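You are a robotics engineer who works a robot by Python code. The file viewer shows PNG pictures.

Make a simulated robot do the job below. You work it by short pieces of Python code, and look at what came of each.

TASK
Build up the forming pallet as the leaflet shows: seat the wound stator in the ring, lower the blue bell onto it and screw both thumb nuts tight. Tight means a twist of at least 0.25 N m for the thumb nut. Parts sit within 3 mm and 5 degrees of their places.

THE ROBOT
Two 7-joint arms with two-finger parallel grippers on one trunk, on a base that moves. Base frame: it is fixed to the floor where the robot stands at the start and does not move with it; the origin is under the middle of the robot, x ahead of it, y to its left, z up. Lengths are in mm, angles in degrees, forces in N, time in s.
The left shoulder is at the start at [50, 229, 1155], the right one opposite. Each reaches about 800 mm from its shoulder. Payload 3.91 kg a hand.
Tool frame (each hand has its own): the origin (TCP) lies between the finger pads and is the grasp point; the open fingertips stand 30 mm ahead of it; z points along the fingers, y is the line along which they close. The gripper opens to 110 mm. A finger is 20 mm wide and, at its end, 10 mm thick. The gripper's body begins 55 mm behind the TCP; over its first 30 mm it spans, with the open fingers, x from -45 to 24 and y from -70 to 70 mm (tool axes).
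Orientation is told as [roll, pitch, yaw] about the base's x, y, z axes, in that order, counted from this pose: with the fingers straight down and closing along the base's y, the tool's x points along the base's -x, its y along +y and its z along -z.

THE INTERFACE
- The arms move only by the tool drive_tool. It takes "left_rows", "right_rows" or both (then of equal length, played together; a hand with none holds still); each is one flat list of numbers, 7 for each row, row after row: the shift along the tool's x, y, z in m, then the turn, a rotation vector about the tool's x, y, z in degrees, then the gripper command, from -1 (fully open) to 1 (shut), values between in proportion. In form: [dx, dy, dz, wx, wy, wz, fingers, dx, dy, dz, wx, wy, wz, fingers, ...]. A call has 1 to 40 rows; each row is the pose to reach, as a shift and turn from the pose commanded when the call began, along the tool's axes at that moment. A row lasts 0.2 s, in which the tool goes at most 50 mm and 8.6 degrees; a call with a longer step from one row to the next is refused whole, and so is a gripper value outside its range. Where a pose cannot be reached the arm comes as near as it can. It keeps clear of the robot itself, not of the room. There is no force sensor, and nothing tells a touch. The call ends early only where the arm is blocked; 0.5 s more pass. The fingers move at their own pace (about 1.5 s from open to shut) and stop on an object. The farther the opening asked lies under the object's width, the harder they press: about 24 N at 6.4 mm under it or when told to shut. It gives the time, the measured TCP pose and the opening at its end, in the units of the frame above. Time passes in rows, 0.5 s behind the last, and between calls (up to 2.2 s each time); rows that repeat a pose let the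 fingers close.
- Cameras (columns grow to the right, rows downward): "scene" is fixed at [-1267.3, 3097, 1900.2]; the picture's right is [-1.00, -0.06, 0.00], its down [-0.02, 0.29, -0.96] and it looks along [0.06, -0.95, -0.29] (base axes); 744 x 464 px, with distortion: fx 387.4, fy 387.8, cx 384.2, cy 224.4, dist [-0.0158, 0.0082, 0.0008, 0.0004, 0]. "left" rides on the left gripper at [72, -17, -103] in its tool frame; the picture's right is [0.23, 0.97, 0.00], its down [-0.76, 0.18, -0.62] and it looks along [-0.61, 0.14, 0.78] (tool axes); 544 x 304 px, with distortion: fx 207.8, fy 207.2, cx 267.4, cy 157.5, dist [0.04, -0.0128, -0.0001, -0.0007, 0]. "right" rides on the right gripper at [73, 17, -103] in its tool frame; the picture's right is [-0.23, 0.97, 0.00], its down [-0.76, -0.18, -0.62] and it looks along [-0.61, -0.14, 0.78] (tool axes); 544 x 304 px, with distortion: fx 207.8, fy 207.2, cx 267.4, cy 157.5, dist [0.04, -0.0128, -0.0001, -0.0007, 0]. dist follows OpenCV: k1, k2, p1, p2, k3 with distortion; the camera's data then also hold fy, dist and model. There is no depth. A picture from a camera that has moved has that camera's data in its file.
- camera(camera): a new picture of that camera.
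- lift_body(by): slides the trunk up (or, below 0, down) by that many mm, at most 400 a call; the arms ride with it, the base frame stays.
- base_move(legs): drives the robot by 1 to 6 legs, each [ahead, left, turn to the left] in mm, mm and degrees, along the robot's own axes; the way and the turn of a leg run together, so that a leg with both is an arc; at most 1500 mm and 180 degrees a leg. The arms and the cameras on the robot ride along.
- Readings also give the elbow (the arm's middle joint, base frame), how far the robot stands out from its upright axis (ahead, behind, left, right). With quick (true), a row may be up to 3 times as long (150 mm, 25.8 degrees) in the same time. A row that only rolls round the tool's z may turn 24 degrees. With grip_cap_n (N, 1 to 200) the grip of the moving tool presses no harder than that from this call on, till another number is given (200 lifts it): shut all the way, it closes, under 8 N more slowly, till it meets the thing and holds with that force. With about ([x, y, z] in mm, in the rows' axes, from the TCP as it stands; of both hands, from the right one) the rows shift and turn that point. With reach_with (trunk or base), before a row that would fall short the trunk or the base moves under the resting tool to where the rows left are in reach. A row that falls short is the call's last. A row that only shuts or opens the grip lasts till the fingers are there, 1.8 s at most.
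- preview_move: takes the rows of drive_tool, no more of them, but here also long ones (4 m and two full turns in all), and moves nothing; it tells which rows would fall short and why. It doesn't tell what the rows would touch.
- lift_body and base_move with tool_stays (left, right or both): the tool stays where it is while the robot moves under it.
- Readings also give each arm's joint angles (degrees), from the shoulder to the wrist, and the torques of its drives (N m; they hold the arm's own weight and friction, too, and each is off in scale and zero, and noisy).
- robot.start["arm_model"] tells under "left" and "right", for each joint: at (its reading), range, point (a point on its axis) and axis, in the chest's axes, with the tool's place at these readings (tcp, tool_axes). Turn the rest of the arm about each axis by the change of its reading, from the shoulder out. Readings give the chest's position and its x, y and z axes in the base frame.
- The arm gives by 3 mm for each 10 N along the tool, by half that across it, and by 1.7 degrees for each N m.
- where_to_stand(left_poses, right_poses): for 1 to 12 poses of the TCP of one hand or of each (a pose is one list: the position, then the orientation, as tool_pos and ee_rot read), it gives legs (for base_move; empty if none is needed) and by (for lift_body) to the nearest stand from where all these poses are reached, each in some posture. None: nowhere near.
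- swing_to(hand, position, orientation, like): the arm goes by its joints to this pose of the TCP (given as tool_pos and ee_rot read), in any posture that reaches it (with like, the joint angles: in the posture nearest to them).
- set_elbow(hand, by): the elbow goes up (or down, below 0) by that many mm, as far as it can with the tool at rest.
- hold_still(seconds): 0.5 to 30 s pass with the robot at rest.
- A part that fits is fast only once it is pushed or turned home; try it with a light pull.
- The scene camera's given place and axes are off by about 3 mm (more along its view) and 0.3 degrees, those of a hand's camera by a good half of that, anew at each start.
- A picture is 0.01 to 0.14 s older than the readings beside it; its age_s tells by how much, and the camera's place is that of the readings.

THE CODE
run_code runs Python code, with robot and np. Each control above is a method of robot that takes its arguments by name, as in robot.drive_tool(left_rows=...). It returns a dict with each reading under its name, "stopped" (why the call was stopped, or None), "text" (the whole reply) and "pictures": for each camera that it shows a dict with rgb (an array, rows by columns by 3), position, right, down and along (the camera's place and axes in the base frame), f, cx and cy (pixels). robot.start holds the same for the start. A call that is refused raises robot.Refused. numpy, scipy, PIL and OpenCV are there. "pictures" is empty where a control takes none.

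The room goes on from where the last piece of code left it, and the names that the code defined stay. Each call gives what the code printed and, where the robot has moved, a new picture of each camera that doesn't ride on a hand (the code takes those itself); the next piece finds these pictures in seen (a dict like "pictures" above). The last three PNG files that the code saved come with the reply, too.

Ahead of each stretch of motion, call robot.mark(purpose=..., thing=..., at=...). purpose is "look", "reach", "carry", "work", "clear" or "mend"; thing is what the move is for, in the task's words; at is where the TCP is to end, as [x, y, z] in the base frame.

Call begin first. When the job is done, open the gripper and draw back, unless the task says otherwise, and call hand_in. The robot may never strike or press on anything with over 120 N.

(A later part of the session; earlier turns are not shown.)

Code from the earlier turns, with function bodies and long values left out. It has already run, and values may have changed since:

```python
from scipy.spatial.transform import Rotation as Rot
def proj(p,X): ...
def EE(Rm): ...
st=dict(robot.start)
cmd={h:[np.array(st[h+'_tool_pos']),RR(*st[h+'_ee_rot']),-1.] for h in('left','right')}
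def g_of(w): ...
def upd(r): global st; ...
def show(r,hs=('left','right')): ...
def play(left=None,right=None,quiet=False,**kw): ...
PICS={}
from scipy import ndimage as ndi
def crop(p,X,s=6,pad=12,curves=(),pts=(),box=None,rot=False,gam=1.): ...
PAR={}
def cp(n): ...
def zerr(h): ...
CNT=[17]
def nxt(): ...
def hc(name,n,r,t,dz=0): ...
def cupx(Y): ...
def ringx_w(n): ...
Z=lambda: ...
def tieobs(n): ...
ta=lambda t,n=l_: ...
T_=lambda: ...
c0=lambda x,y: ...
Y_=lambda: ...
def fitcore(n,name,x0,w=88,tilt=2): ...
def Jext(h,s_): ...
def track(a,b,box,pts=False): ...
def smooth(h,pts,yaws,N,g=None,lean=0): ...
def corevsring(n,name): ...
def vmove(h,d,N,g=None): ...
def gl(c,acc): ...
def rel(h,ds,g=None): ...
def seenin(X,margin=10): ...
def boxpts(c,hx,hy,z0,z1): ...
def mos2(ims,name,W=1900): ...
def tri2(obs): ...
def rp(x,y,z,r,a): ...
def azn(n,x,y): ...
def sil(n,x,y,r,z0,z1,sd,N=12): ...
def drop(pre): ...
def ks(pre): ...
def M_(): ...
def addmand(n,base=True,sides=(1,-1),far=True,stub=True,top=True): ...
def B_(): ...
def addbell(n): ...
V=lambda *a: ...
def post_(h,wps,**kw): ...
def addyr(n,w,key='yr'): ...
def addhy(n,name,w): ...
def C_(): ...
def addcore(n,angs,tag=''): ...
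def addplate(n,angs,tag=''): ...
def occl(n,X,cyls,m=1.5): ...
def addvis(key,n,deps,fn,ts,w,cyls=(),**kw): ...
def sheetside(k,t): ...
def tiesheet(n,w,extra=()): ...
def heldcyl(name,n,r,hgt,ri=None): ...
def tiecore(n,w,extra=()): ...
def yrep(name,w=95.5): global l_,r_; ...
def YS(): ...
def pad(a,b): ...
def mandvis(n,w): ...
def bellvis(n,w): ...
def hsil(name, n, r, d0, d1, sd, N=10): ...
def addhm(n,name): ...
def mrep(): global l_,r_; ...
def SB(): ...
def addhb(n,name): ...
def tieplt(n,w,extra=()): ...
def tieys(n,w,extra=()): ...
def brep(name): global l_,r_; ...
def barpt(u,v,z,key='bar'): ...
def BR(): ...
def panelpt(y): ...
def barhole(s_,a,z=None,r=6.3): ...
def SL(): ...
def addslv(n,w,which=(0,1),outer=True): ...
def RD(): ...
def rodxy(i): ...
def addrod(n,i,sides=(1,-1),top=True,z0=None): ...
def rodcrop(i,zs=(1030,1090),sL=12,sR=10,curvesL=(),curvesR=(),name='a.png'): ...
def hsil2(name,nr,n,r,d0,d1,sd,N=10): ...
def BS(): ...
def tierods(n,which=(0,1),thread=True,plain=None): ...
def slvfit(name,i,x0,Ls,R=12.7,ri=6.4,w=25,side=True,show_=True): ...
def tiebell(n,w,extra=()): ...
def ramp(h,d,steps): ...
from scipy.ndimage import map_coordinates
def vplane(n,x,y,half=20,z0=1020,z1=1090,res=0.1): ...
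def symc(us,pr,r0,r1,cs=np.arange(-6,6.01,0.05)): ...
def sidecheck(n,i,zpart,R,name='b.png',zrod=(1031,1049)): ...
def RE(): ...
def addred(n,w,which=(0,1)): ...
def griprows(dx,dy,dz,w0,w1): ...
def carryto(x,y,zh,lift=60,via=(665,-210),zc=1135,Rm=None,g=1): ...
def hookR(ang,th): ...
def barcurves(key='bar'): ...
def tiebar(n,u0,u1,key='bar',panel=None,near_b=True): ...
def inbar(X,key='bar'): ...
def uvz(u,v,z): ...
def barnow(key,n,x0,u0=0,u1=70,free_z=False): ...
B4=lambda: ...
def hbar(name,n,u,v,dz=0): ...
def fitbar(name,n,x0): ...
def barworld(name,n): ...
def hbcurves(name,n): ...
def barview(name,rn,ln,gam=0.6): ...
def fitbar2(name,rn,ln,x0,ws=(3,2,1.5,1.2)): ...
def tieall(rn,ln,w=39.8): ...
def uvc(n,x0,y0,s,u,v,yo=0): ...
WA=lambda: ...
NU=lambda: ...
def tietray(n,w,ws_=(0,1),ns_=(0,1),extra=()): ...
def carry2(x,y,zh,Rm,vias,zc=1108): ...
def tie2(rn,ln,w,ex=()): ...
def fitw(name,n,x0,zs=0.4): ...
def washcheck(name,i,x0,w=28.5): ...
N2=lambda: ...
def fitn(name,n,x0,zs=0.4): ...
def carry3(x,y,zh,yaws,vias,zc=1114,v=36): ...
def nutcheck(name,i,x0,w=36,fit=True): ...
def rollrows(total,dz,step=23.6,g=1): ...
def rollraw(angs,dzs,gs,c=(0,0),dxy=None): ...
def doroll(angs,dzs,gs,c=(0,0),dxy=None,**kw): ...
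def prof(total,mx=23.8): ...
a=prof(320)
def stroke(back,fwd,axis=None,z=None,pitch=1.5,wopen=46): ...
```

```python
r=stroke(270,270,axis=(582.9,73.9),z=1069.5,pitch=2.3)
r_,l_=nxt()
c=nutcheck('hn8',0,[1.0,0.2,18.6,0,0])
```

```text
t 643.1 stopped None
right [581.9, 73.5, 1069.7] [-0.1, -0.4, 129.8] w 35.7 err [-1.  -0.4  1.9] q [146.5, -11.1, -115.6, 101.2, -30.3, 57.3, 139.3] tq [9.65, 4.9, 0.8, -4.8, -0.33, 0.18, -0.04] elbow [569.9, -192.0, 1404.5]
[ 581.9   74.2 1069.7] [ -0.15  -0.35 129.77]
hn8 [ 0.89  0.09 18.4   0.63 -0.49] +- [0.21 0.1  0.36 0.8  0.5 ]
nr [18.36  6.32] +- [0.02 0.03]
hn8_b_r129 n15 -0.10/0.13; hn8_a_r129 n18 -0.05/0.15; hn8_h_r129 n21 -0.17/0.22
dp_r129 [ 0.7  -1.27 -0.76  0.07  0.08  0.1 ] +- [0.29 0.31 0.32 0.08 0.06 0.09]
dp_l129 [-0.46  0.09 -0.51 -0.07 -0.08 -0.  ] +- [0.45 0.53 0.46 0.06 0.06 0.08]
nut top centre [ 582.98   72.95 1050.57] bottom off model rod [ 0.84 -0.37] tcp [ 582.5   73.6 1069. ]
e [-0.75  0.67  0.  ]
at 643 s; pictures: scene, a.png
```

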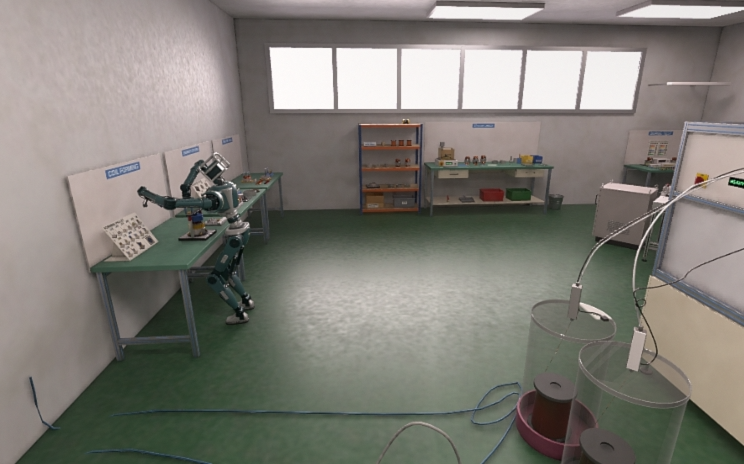

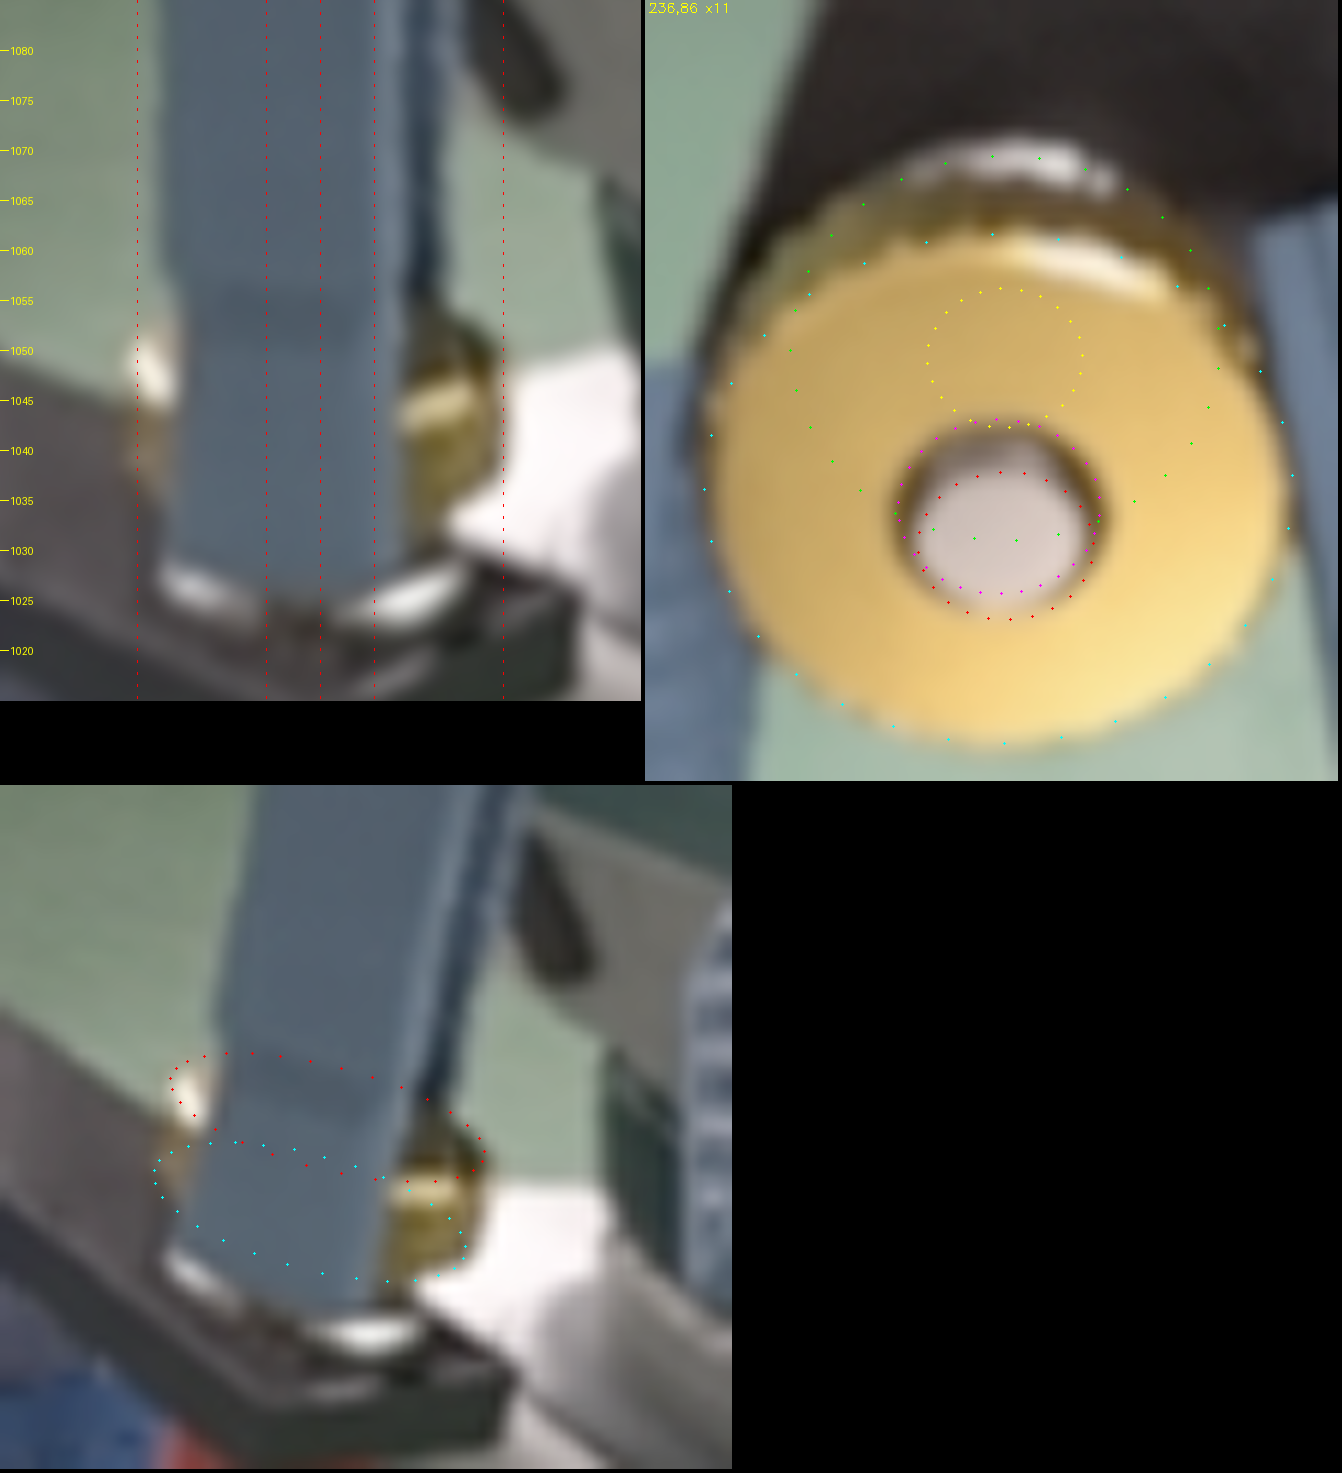

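```python
print(cmd['right'][0], EE(cmd['right'][1]), cmd['right'][2])
print({k:v for k,v in st.items() if k.startswith('right') or k in('time','stopped')})
print(r_,l_,CNT)
```

```text
[ 582.9     73.9   1067.775] [  0.   0. 130.] 1
{'stopped': None, 'time': 643.1, 'right_tool_pos': [581.9, 73.5, 1069.7], 'right_ee_rot': [-0.1, -0.4, 129.8], 'right_width': 35.7, 'right_joint angles': [146.5, -11.1, -115.6, 101.2, -30.3, 57.3, 139.3], 'right_joint torques': [9.65, 4.9, 0.8, -4.8, -0.33, 0.18, -0.04], 'right_elbow': [569.9, -192.0, 1404.5], "right joints allow a turn about the tool's z of": [30.0, -340.0]}
r129 l129 [129]
at 643 s; pictures: none, as the robot has not moved
```

```python
robot.mark(purpose='work',thing='first thumb nut',at=[582.9,73.9,1065])
r=stroke(270,270,axis=(582.9,73.9),z=1068.3,pitch=2.0)
r_,l_=nxt()
c=nutcheck('hn9',0,[1.0,0.2,18.5,0,0])
```

```text
t 649.9 stopped None
right [581.1, 74.2, 1067.4] [-0.1, -0.2, 129.9] w 36.2 err [-1.8  0.3  0.6] q [146.2, -11.1, -115.4, 101.3, -31.0, 57.3, 139.7] tq [9.98, 5.29, 1.97, -5.33, 0.12, 0.42, -0.05] elbow [566.5, -191.5, 1402.1]
[ 581.7   74.2 1067.6] [-2.4000e-01 -1.2000e-01  1.2994e+02]
hn9 [ 0.8   0.15 18.42  0.51 -0.6 ] +- [0.21 0.1  0.36 0.79 0.5 ]
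nr [18.36  6.34] +- [0.02 0.02]
hn9_b_r130 n15 -0.08/0.15; hn9_a_r130 n17 0.15/0.24; hn9_h_r130 n16 -0.26/0.28
dp_r130 [ 0.3  -0.57 -0.75  0.08  0.23  0.11] +- [0.29 0.32 0.31 0.08 0.06 0.09]
dp_l130 [-0.39  0.03 -0.42 -0.05 -0.07  0.01] +- [0.45 0.53 0.46 0.06 0.06 0.08]
nut top centre [ 583.     72.99 1048.7 ] bottom off model rod [ 0.85 -0.34] tcp [ 582.6   73.6 1067.1]
e [-0.75  0.67  0.  ]
at 650 s; pictures: scene, a.png
```

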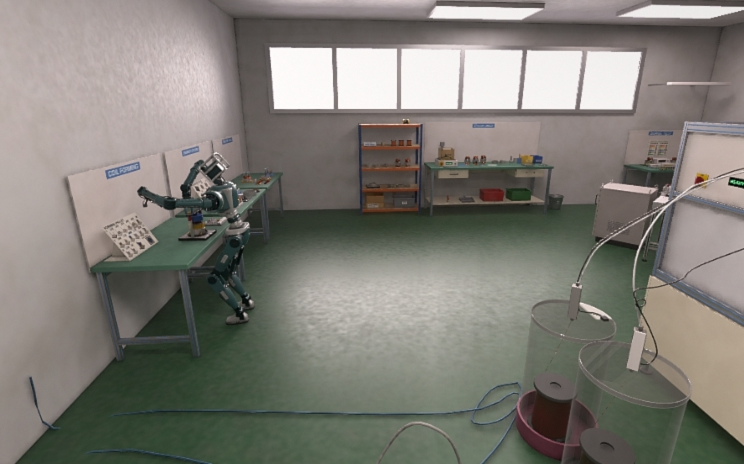

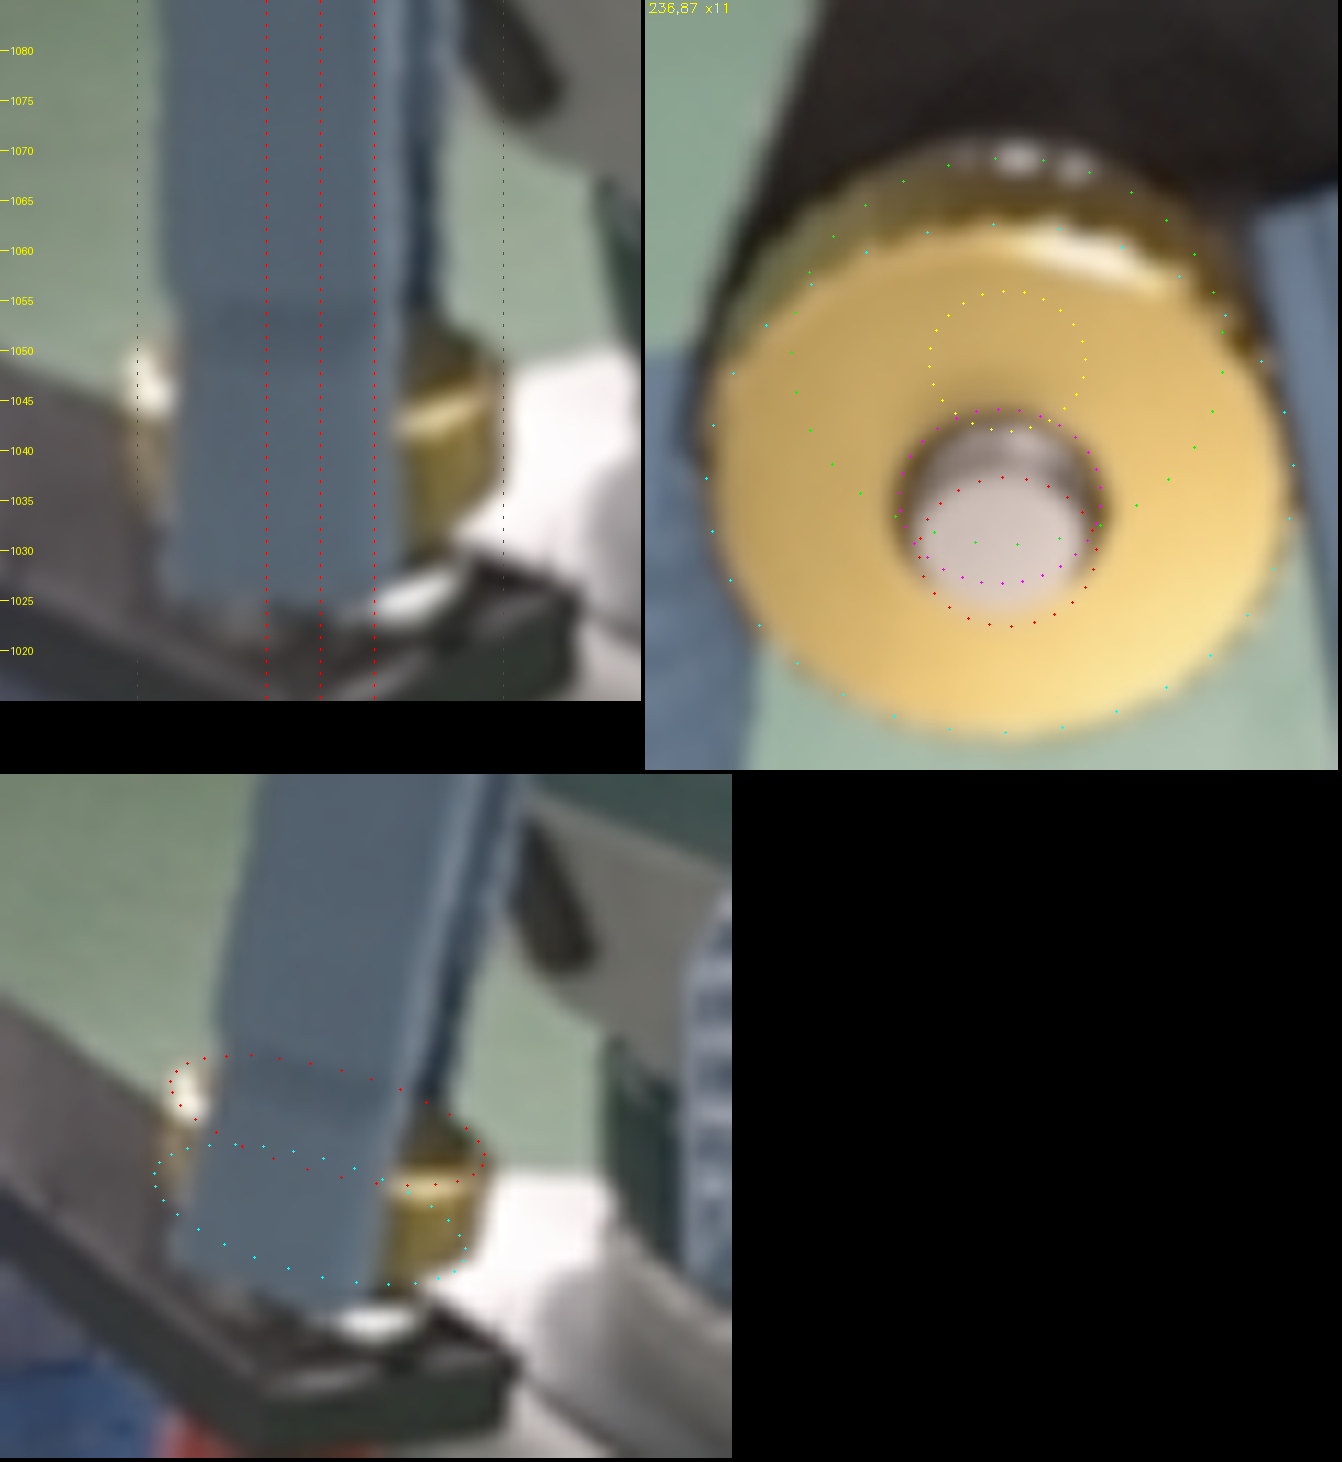

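```python
r=stroke(270,270,axis=(582.9,73.9),z=1066.8,pitch=2.0)
r_,l_=nxt()
c=nutcheck('hn10',0,[0.9,0.2,18.5,0,0])
```

```text
t 657.3 stopped None
right [581.2, 74.8, 1065.7] [-0.1, -0.1, 129.9] w 35.4 err [-1.7  0.9  0.4] q [144.8, -10.8, -114.6, 101.2, -32.8, 58.1, 141.1] tq [10.65, 6.16, 3.28, -6.23, -0.09, -0.09, -0.11] elbow [578.4, -189.8, 1402.2]
[ 581.7   74.3 1065.9] [-8.0000e-02 -4.0000e-02  1.2997e+02]
hn10 [ 0.9   0.14 18.24  0.32 -0.91] +- [0.21 0.09 0.36 0.8  0.51]
nr [18.36  6.37] +- [0.02 0.02]
hn10_b_r131 n15 -0.04/0.17; hn10_a_r131 n17 0.07/0.18; hn10_h_r131 n11 -0.41/0.49
dp_r131 [-0.08  0.05 -0.53  0.1   0.08  0.  ] +- [0.29 0.31 0.31 0.08 0.06 0.09]
dp_l131 [-0.46  0.15 -0.49 -0.07 -0.09  0.  ] +- [0.45 0.53 0.46 0.06 0.06 0.08]
nut top centre [ 582.65   73.19 1047.33] bottom off model rod [ 0.39 -0.18] tcp [ 582.2   73.9 1065.6]
e [-0.75  0.67  0.  ]
at 657 s; pictures: scene, a.png
```

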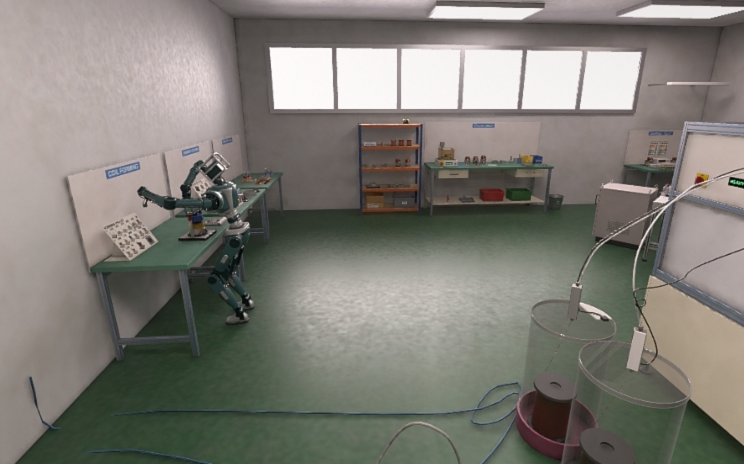

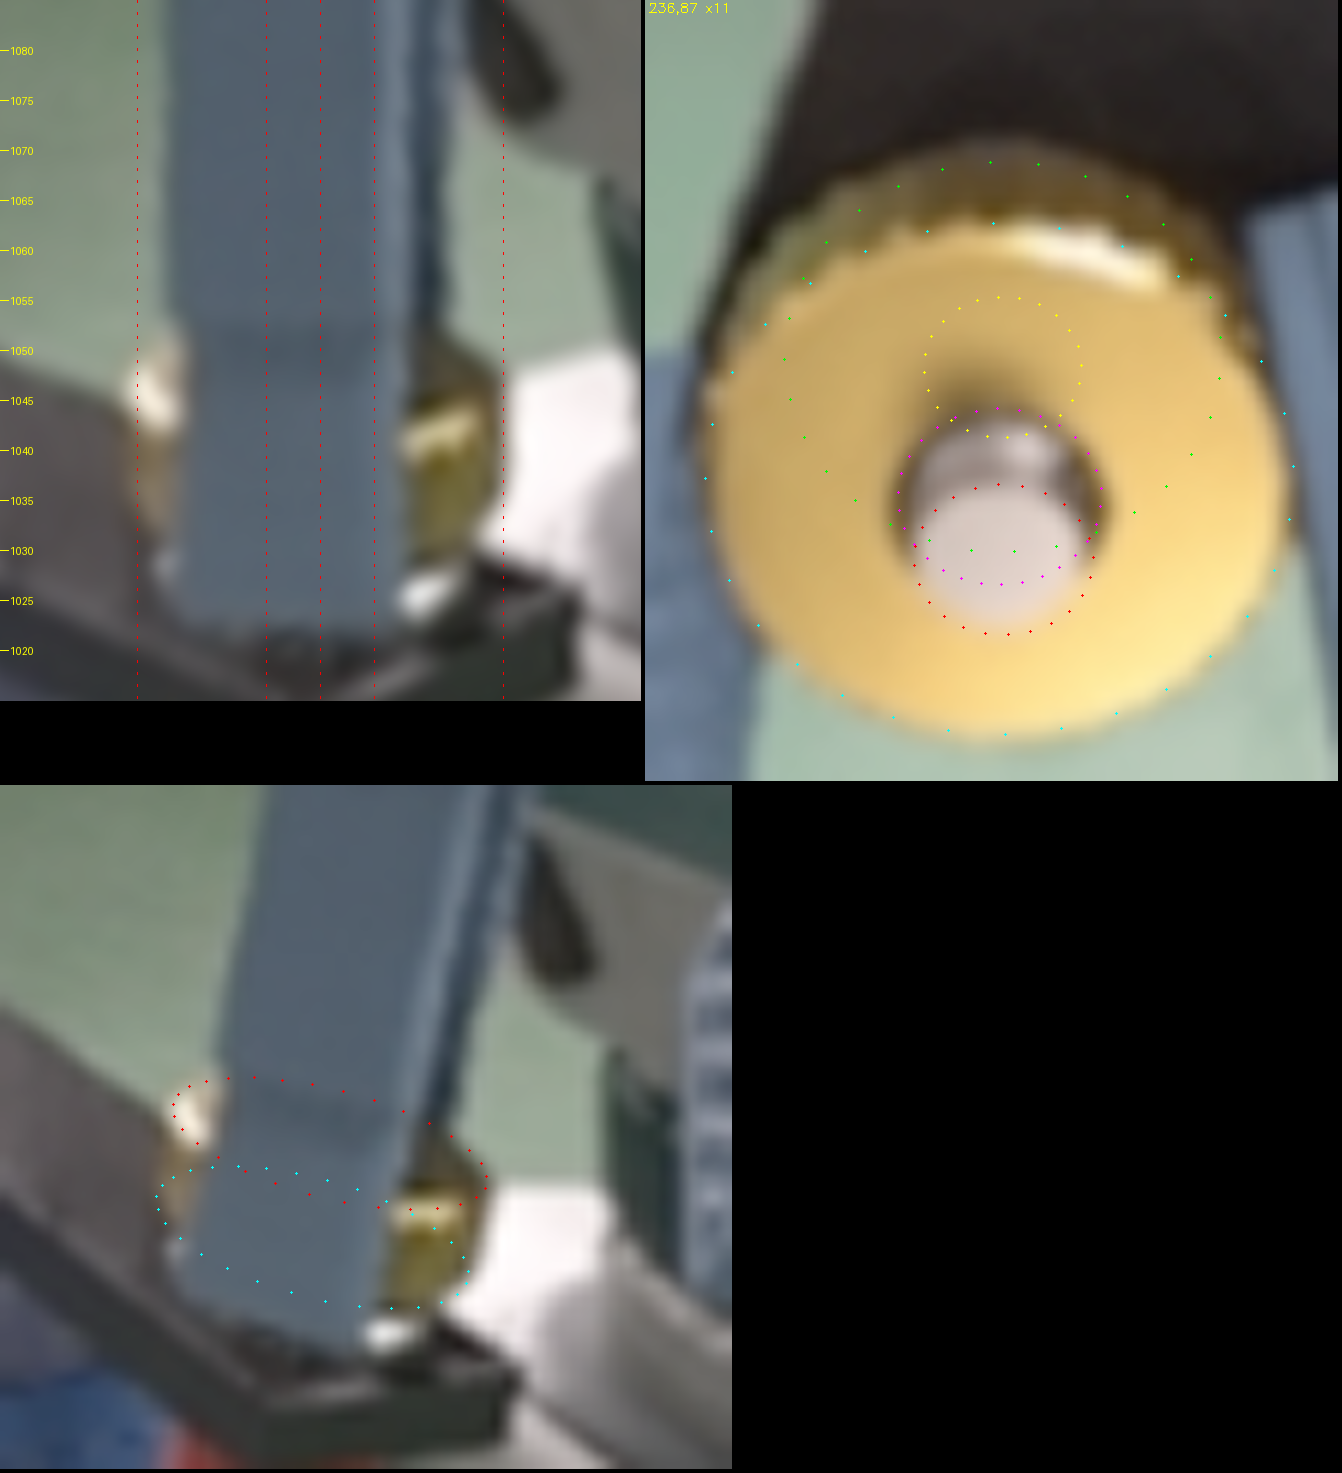

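```python
def tq7(): return st['right_joint torques'][6]
r=stroke(270,90,axis=(582.9,73.9),z=1065.3,pitch=1.9)
done=90
while tq7()<0.12 and done<270:
    a=prof(90); r=doroll(a,1.9*a/360,[1]*len(a)); done+=90
print(done,tq7())
r_,l_=nxt()
c=nutcheck('hn11',0,[0.9,0.2,18.4,0,0])
```

```text
t 663.3 stopped None
right [582.9, 74.1, 1067.3] [-0.1, -0.1, -49.5] w 36.0 err [0.  0.2 2.5] q [114.7, -3.7, -91.5, 101.1, -66.2, 82.6, -18.0] tq [11.06, 1.48, 4.93, -3.94, -0.15, -0.61, 0.1] elbow [678.8, -210.9, 1284.6]
t 664.7 stopped None
right [581.3, 74.3, 1063.8] [0.2, 0.0, -139.8] w 36.2 err [-1.6  0.4 -0.6] q [127.4, -5.2, -101.6, 101.3, -54.4, 70.9, 65.9] tq [12.15, 4.41, 3.99, -3.72, 0.32, 0.25, -0.02] elbow [645.9, -207.3, 1340.8]
t 666.2 stopped None
right [581.2, 73.5, 1064.1] [-0.1, 0.3, 130.2] w 35.7 err [-1.7 -0.4  0.2] q [143.5, -10.5, -113.8, 101.3, -34.9, 58.6, 142.3] tq [9.26, 5.38, 2.71, -6.22, 0.25, 0.07, 0.08] elbow [581.6, -190.7, 1397.3]
270 0.08
[ 581.8   73.9 1063.9] [ -0.15   0.27 130.24]
hn11 [-0.56 -0.14 17.86  0.75 -2.39] +- [0.22 0.1  0.36 0.81 0.53]
nr [18.37  6.4 ] +- [0.02 0.02]
hn11_b_r132 n15 -0.18/0.18; hn11_a_r132 n17 -0.04/0.21; hn11_h_r132 n11 -0.53/0.55
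dp_r132 [ 0.25 -0.8  -0.42  0.04  0.11  0.08] +- [0.29 0.32 0.31 0.08 0.06 0.09]
dp_l132 [-0.47  0.08 -0.43 -0.06 -0.08  0.01] +- [0.44 0.52 0.46 0.06 0.06 0.08]
nut top centre [ 582.37   74.   1045.38] bottom off model rod [-0.02  0.99] tcp [ 582.6   73.5 1063.2]
e [-0.75  0.67  0.  ]
at 666 s; pictures: scene, a.png
```

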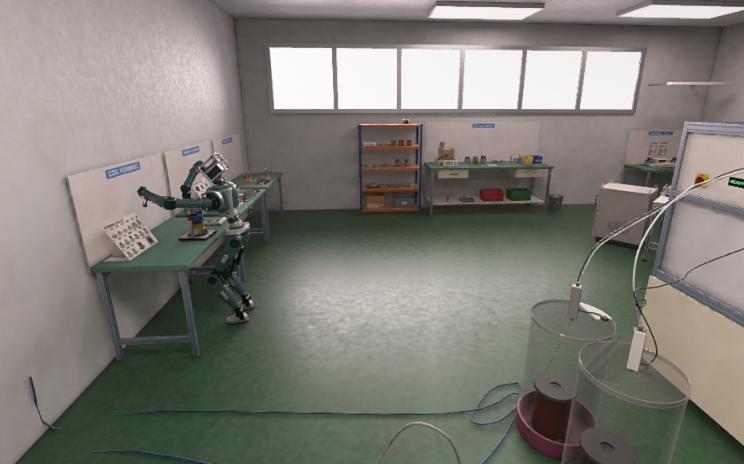

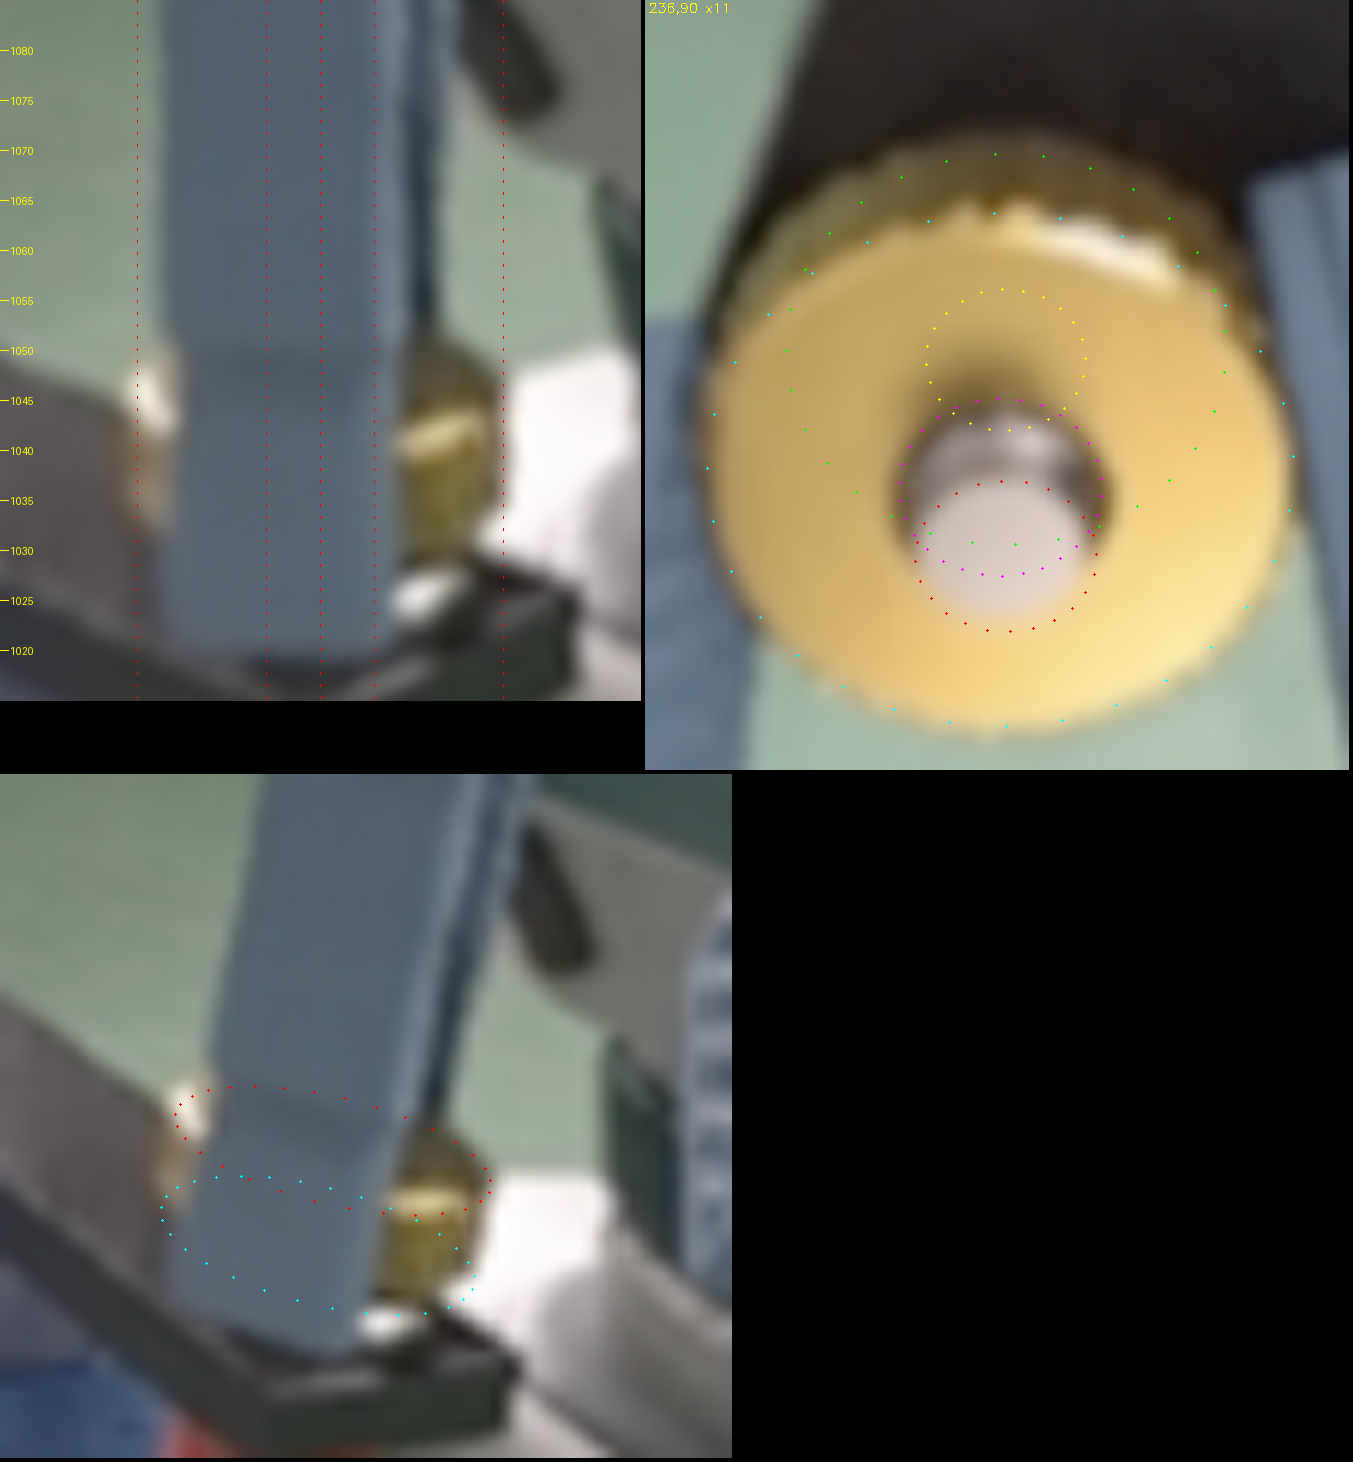

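```python
a=np.cumsum([2,2,2,1.5,1,0.7])
r=doroll(a,0*a,[1]*len(a))
print(EE(cmd['right'][1]), st['right_ee_rot'], tq7())
r_,l_=nxt()
print(EE(cp(r_)['Rt']), EE(PICS[r_]['Rt']) if 'Rt' in PICS[r_] else '')
for n in ('r131','r132',r_):
    print(n, EE(PICS[n]['Rt']) if 'Rt' in PICS[n] else None)
mos2([crop(cp(n),None,s=12,box=(236,88,304,160)) for n in('r132',r_)],'a.png')
```

```text
t 668.3 stopped None
right [581.2, 73.4, 1064.3] [-0.1, 0.2, 121.1] w 36.0 err [-1.7 -0.5  0.4] q [145.4, -11.2, -115.2, 101.4, -32.1, 57.6, 149.4] tq [11.39, 7.27, 2.86, -6.75, 0.2, 0.35, 0.05] elbow [571.7, -189.5, 1397.9]
[  0.    0.  120.8] [-0.1, 0.2, 121.1] 0.05
[ 581.8   74.2 1064.3] [-9.0000e-02  2.7000e-01  1.2111e+02]
[-8.75986668e-02  2.74951530e-01  1.21105874e+02] 
r131 None
r132 None
r133 None
at 668 s; pictures: scene, a.png
```

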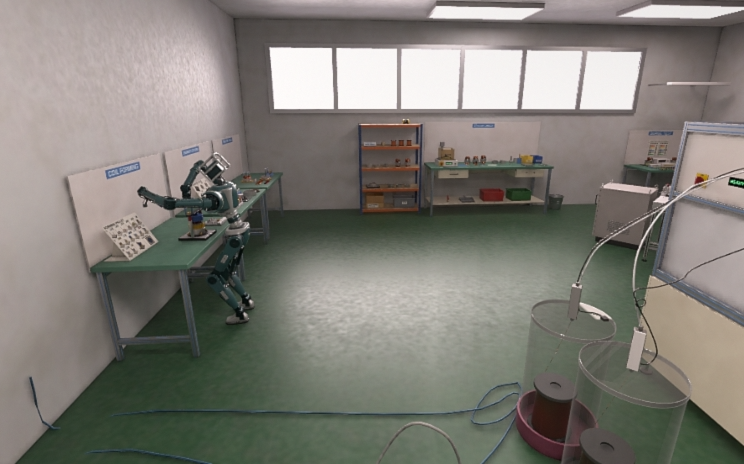

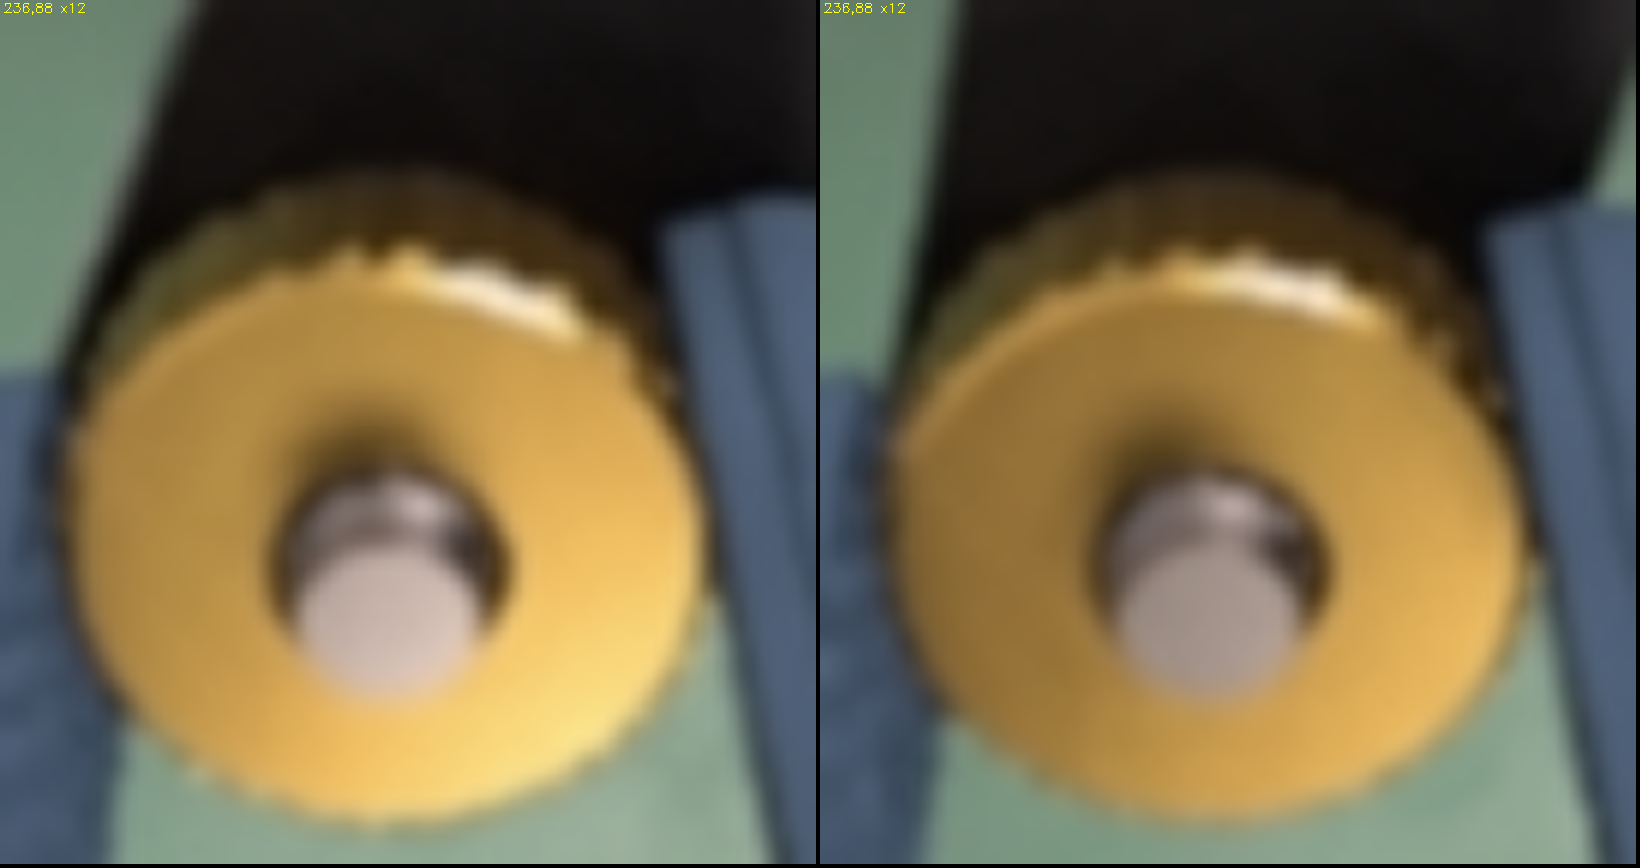

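```python
import linecache
hits=[]
for k,v in list(linecache.cache.items()):
    try:
        if len(v)>=3 and not str(k).startswith('/'):
            for ln in v[2]:
                if 'grip_cap_n' in ln and 'hits' not in ln: hits.append((k,ln.strip()[:160]))
    except Exception as e: pass
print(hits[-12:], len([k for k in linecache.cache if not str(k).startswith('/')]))
q=robot.camera(camera='right'); print(q.keys()); print(q['text'][:900])
p=q['pictures']['right']
def camyaw(p): 
    Rc=np.c_[p['right'],p['down'],p['along']]; return Rc
for n in('r132','r133'):
    print(n,Rot.from_matrix(camyaw(p)@camyaw(PICS[n]).T).as_rotvec(degrees=True).round(3))
def knurl(n,name,zs=(0.3,1.5,3),rr=18.4,rng=(-50,45)):
    t=np.arange(rng[0],rng[1],0.5); im=PICS[n]['rgb'].astype(float).mean(2); out=0
    for dz in zs:
        uv=proj(cp(n),hc(name,n,rr,t,dz)); s=map_coordinates(im,[uv[:,1],uv[:,0]],order=3)
        s=np.log(s+5); s-=ndi.gaussian_filter1d(s,14); out=out+s
    return t,out
for n in('r132','r133'):
    t,s=knurl(n,'hn11')
    amp={N:np.sum(s*np.hanning(len(s))*np.exp(-1j*N*np.radians(t))) for N in(24,28,30,32,34,36,40,48)}
    print(n,{N:(round(abs(v),2),round(np.degrees(np.angle(v))/N,1)) for N,v in amp.items()})
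```

```text
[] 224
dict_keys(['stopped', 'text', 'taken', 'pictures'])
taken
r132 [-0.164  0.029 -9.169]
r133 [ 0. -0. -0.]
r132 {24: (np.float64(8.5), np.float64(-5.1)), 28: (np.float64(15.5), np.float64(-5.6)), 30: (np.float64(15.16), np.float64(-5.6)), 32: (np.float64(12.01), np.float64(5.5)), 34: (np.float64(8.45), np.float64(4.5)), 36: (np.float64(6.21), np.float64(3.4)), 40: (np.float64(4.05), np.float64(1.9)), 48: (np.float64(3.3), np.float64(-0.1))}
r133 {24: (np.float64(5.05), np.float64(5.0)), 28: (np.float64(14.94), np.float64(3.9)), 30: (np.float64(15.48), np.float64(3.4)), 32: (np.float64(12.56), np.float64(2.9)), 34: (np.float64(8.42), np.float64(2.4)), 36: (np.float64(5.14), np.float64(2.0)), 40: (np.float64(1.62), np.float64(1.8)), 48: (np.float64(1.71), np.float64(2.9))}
at 668 s; pictures: none, as the robot has not moved
```

```python
for k in range(2):
    r=doroll([0.5],[0],[1])
    p=robot.camera(camera='right')['pictures']['right']
    print('cmd',EE(cmd['right'][1])[2].round(2),'turned since r133',Rot.from_matrix(camyaw(p)@camyaw(PICS['r133']).T).as_rotvec(degrees=True).round(3),'tq',tq7())
```

```text
t 668.7 stopped None
right [581.3, 73.4, 1064.3] [-0.1, 0.1, 121.0] w 36.0 err [-1.6 -0.5  0.4] q [145.4, -11.2, -115.2, 101.4, -32.1, 57.5, 149.4] tq [11.71, 7.34, 2.66, -6.28, 0.24, 0.3, 0.11] elbow [571.7, -189.5, 1397.9]
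cmd 120.3 turned since r133 [ 0.052  0.013 -0.059] tq 0.11
t 669.1 stopped None
right [581.4, 73.2, 1064.3] [0.0, -0.1, 120.4] w 36.6 err [-1.5 -0.7  0.4] q [145.5, -11.2, -115.3, 101.5, -31.9, 57.3, 149.9] tq [11.24, 6.53, 2.37, -5.79, 0.34, 0.32, 0.1] elbow [572.2, -188.3, 1401.6]
cmd 119.8 turned since r133 [ 0.285  0.015 -0.593] tq 0.1
at 669 s; pictures: scene
```

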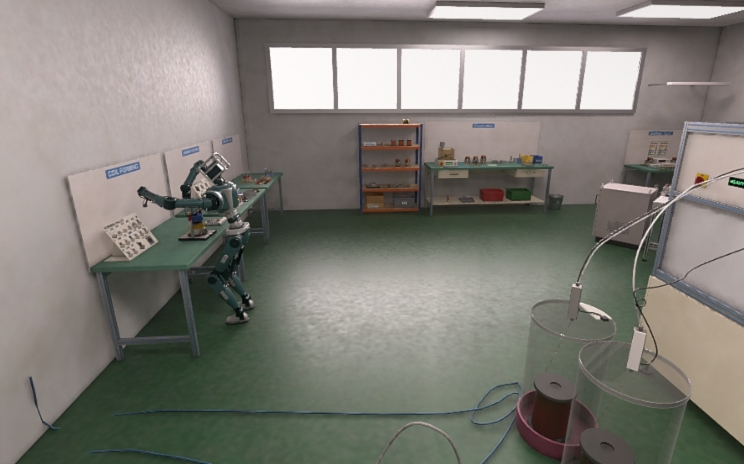

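```python
p=robot.camera(camera='right')['pictures']['right']
print('cmd',EE(cmd['right'][1])[2].round(2),'turned since r133',Rot.from_matrix(camyaw(p)@camyaw(PICS['r133']).T).as_rotvec(degrees=True).round(3), p.keys(), p.get('age_s'))
print(r['text'])
```

```text
cmd 119.8 turned since r133 [ 0.285  0.015 -0.593] dict_keys(['position', 'right', 'down', 'along', 'f', 'cx', 'cy', 'fy', 'dist', 'model', 'age_s', 'rgb']) 0.039
time: 669.1
left_tool_pos: [726.6, 186.8, 1133.7]
left_ee_rot: [0.0, -42.1, -123.2]
left_width: 107.5
left_joint angles: [101.2, 45.3, -86.0, 78.9, 139.0, -105.2, -87.1]
left_joint torques: [11.55, -0.84, 5.94, -1.12, 0.63, 0.03, -0.04]
left_elbow: [524.2, 399.1, 1203.5]
right_tool_pos: [581.4, 73.2, 1064.3]
right_ee_rot: [0.0, -0.1, 120.4]
right_width: 36.6
right_joint angles: [145.5, -11.2, -115.3, 101.5, -31.9, 57.3, 149.9]
right_joint torques: [11.24, 6.53, 2.37, -5.79, 0.34, 0.32, 0.1]
right_elbow: [572.2, -188.3, 1401.6]
right joints allow a turn about the tool's z of: [30.0, -350.0]
trunk travel left (down, up): [-379.0, 124.0]
robot x, y, heading: [324.9, -79.4, 9.6]
stands out: [587.0, 295.0, 499.0, 295.0]
chest position: [322.3, -77.0, 1159.3]
chest axes: [[0.9858, 0.1677, -0.0001], [-0.1677, 0.9858, -0.0002], [0.0001, 0.0003, 1.0]]
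at 669 s; pictures: none, as the robot has not moved
```

```python
r_,l_=nxt(); ra,la=r_,l_
t0=np.array(st['right_joint torques']); z0_=st['right_tool_pos'][2]
play(right=rel('right',[(0,0,2),(0,0,4),(0,0,6),(0,0,6.5)]))
r_,l_=nxt()
t1=np.array(st['right_joint torques'])
print('dtq',(t1-t0).round(2),'dz',st['right_tool_pos'][2]-z0_)
x,y=rodxy(0)
mos2([crop(cp(n),None,s=10,box=(232,84,308,164)) for n in(ra,r_)]+[crop(cp(n),boxpts((x,y),24,24,1020,1070),s=14,pad=2,rot=True,gam=0.7) for n in(la,l_)],'a.png')
```

```text
[ 582.    73.6 1064. ] [-1.0000e-01 -0.0000e+00  1.2046e+02]
t 670.0 stopped None
right [582.5, 73.9, 1067.0] [0.1, 0.2, 120.0] w 36.6 err [-0.4  0.  -3.4] q [145.7, -11.2, -115.2, 101.1, -31.6, 57.9, 150.1] tq [14.32, 9.32, 4.49, -9.97, 0.02, 0.12, -0.08] elbow [570.6, -190.9, 1400.5]
[ 582.9   74.6 1066.6] [5.0e-02 2.4e-01 1.2e+02]
dtq [ 3.08  2.79  2.12 -4.18 -0.32 -0.2  -0.18] dz 2.7000000000000455
at 670 s; pictures: scene, a.png
```

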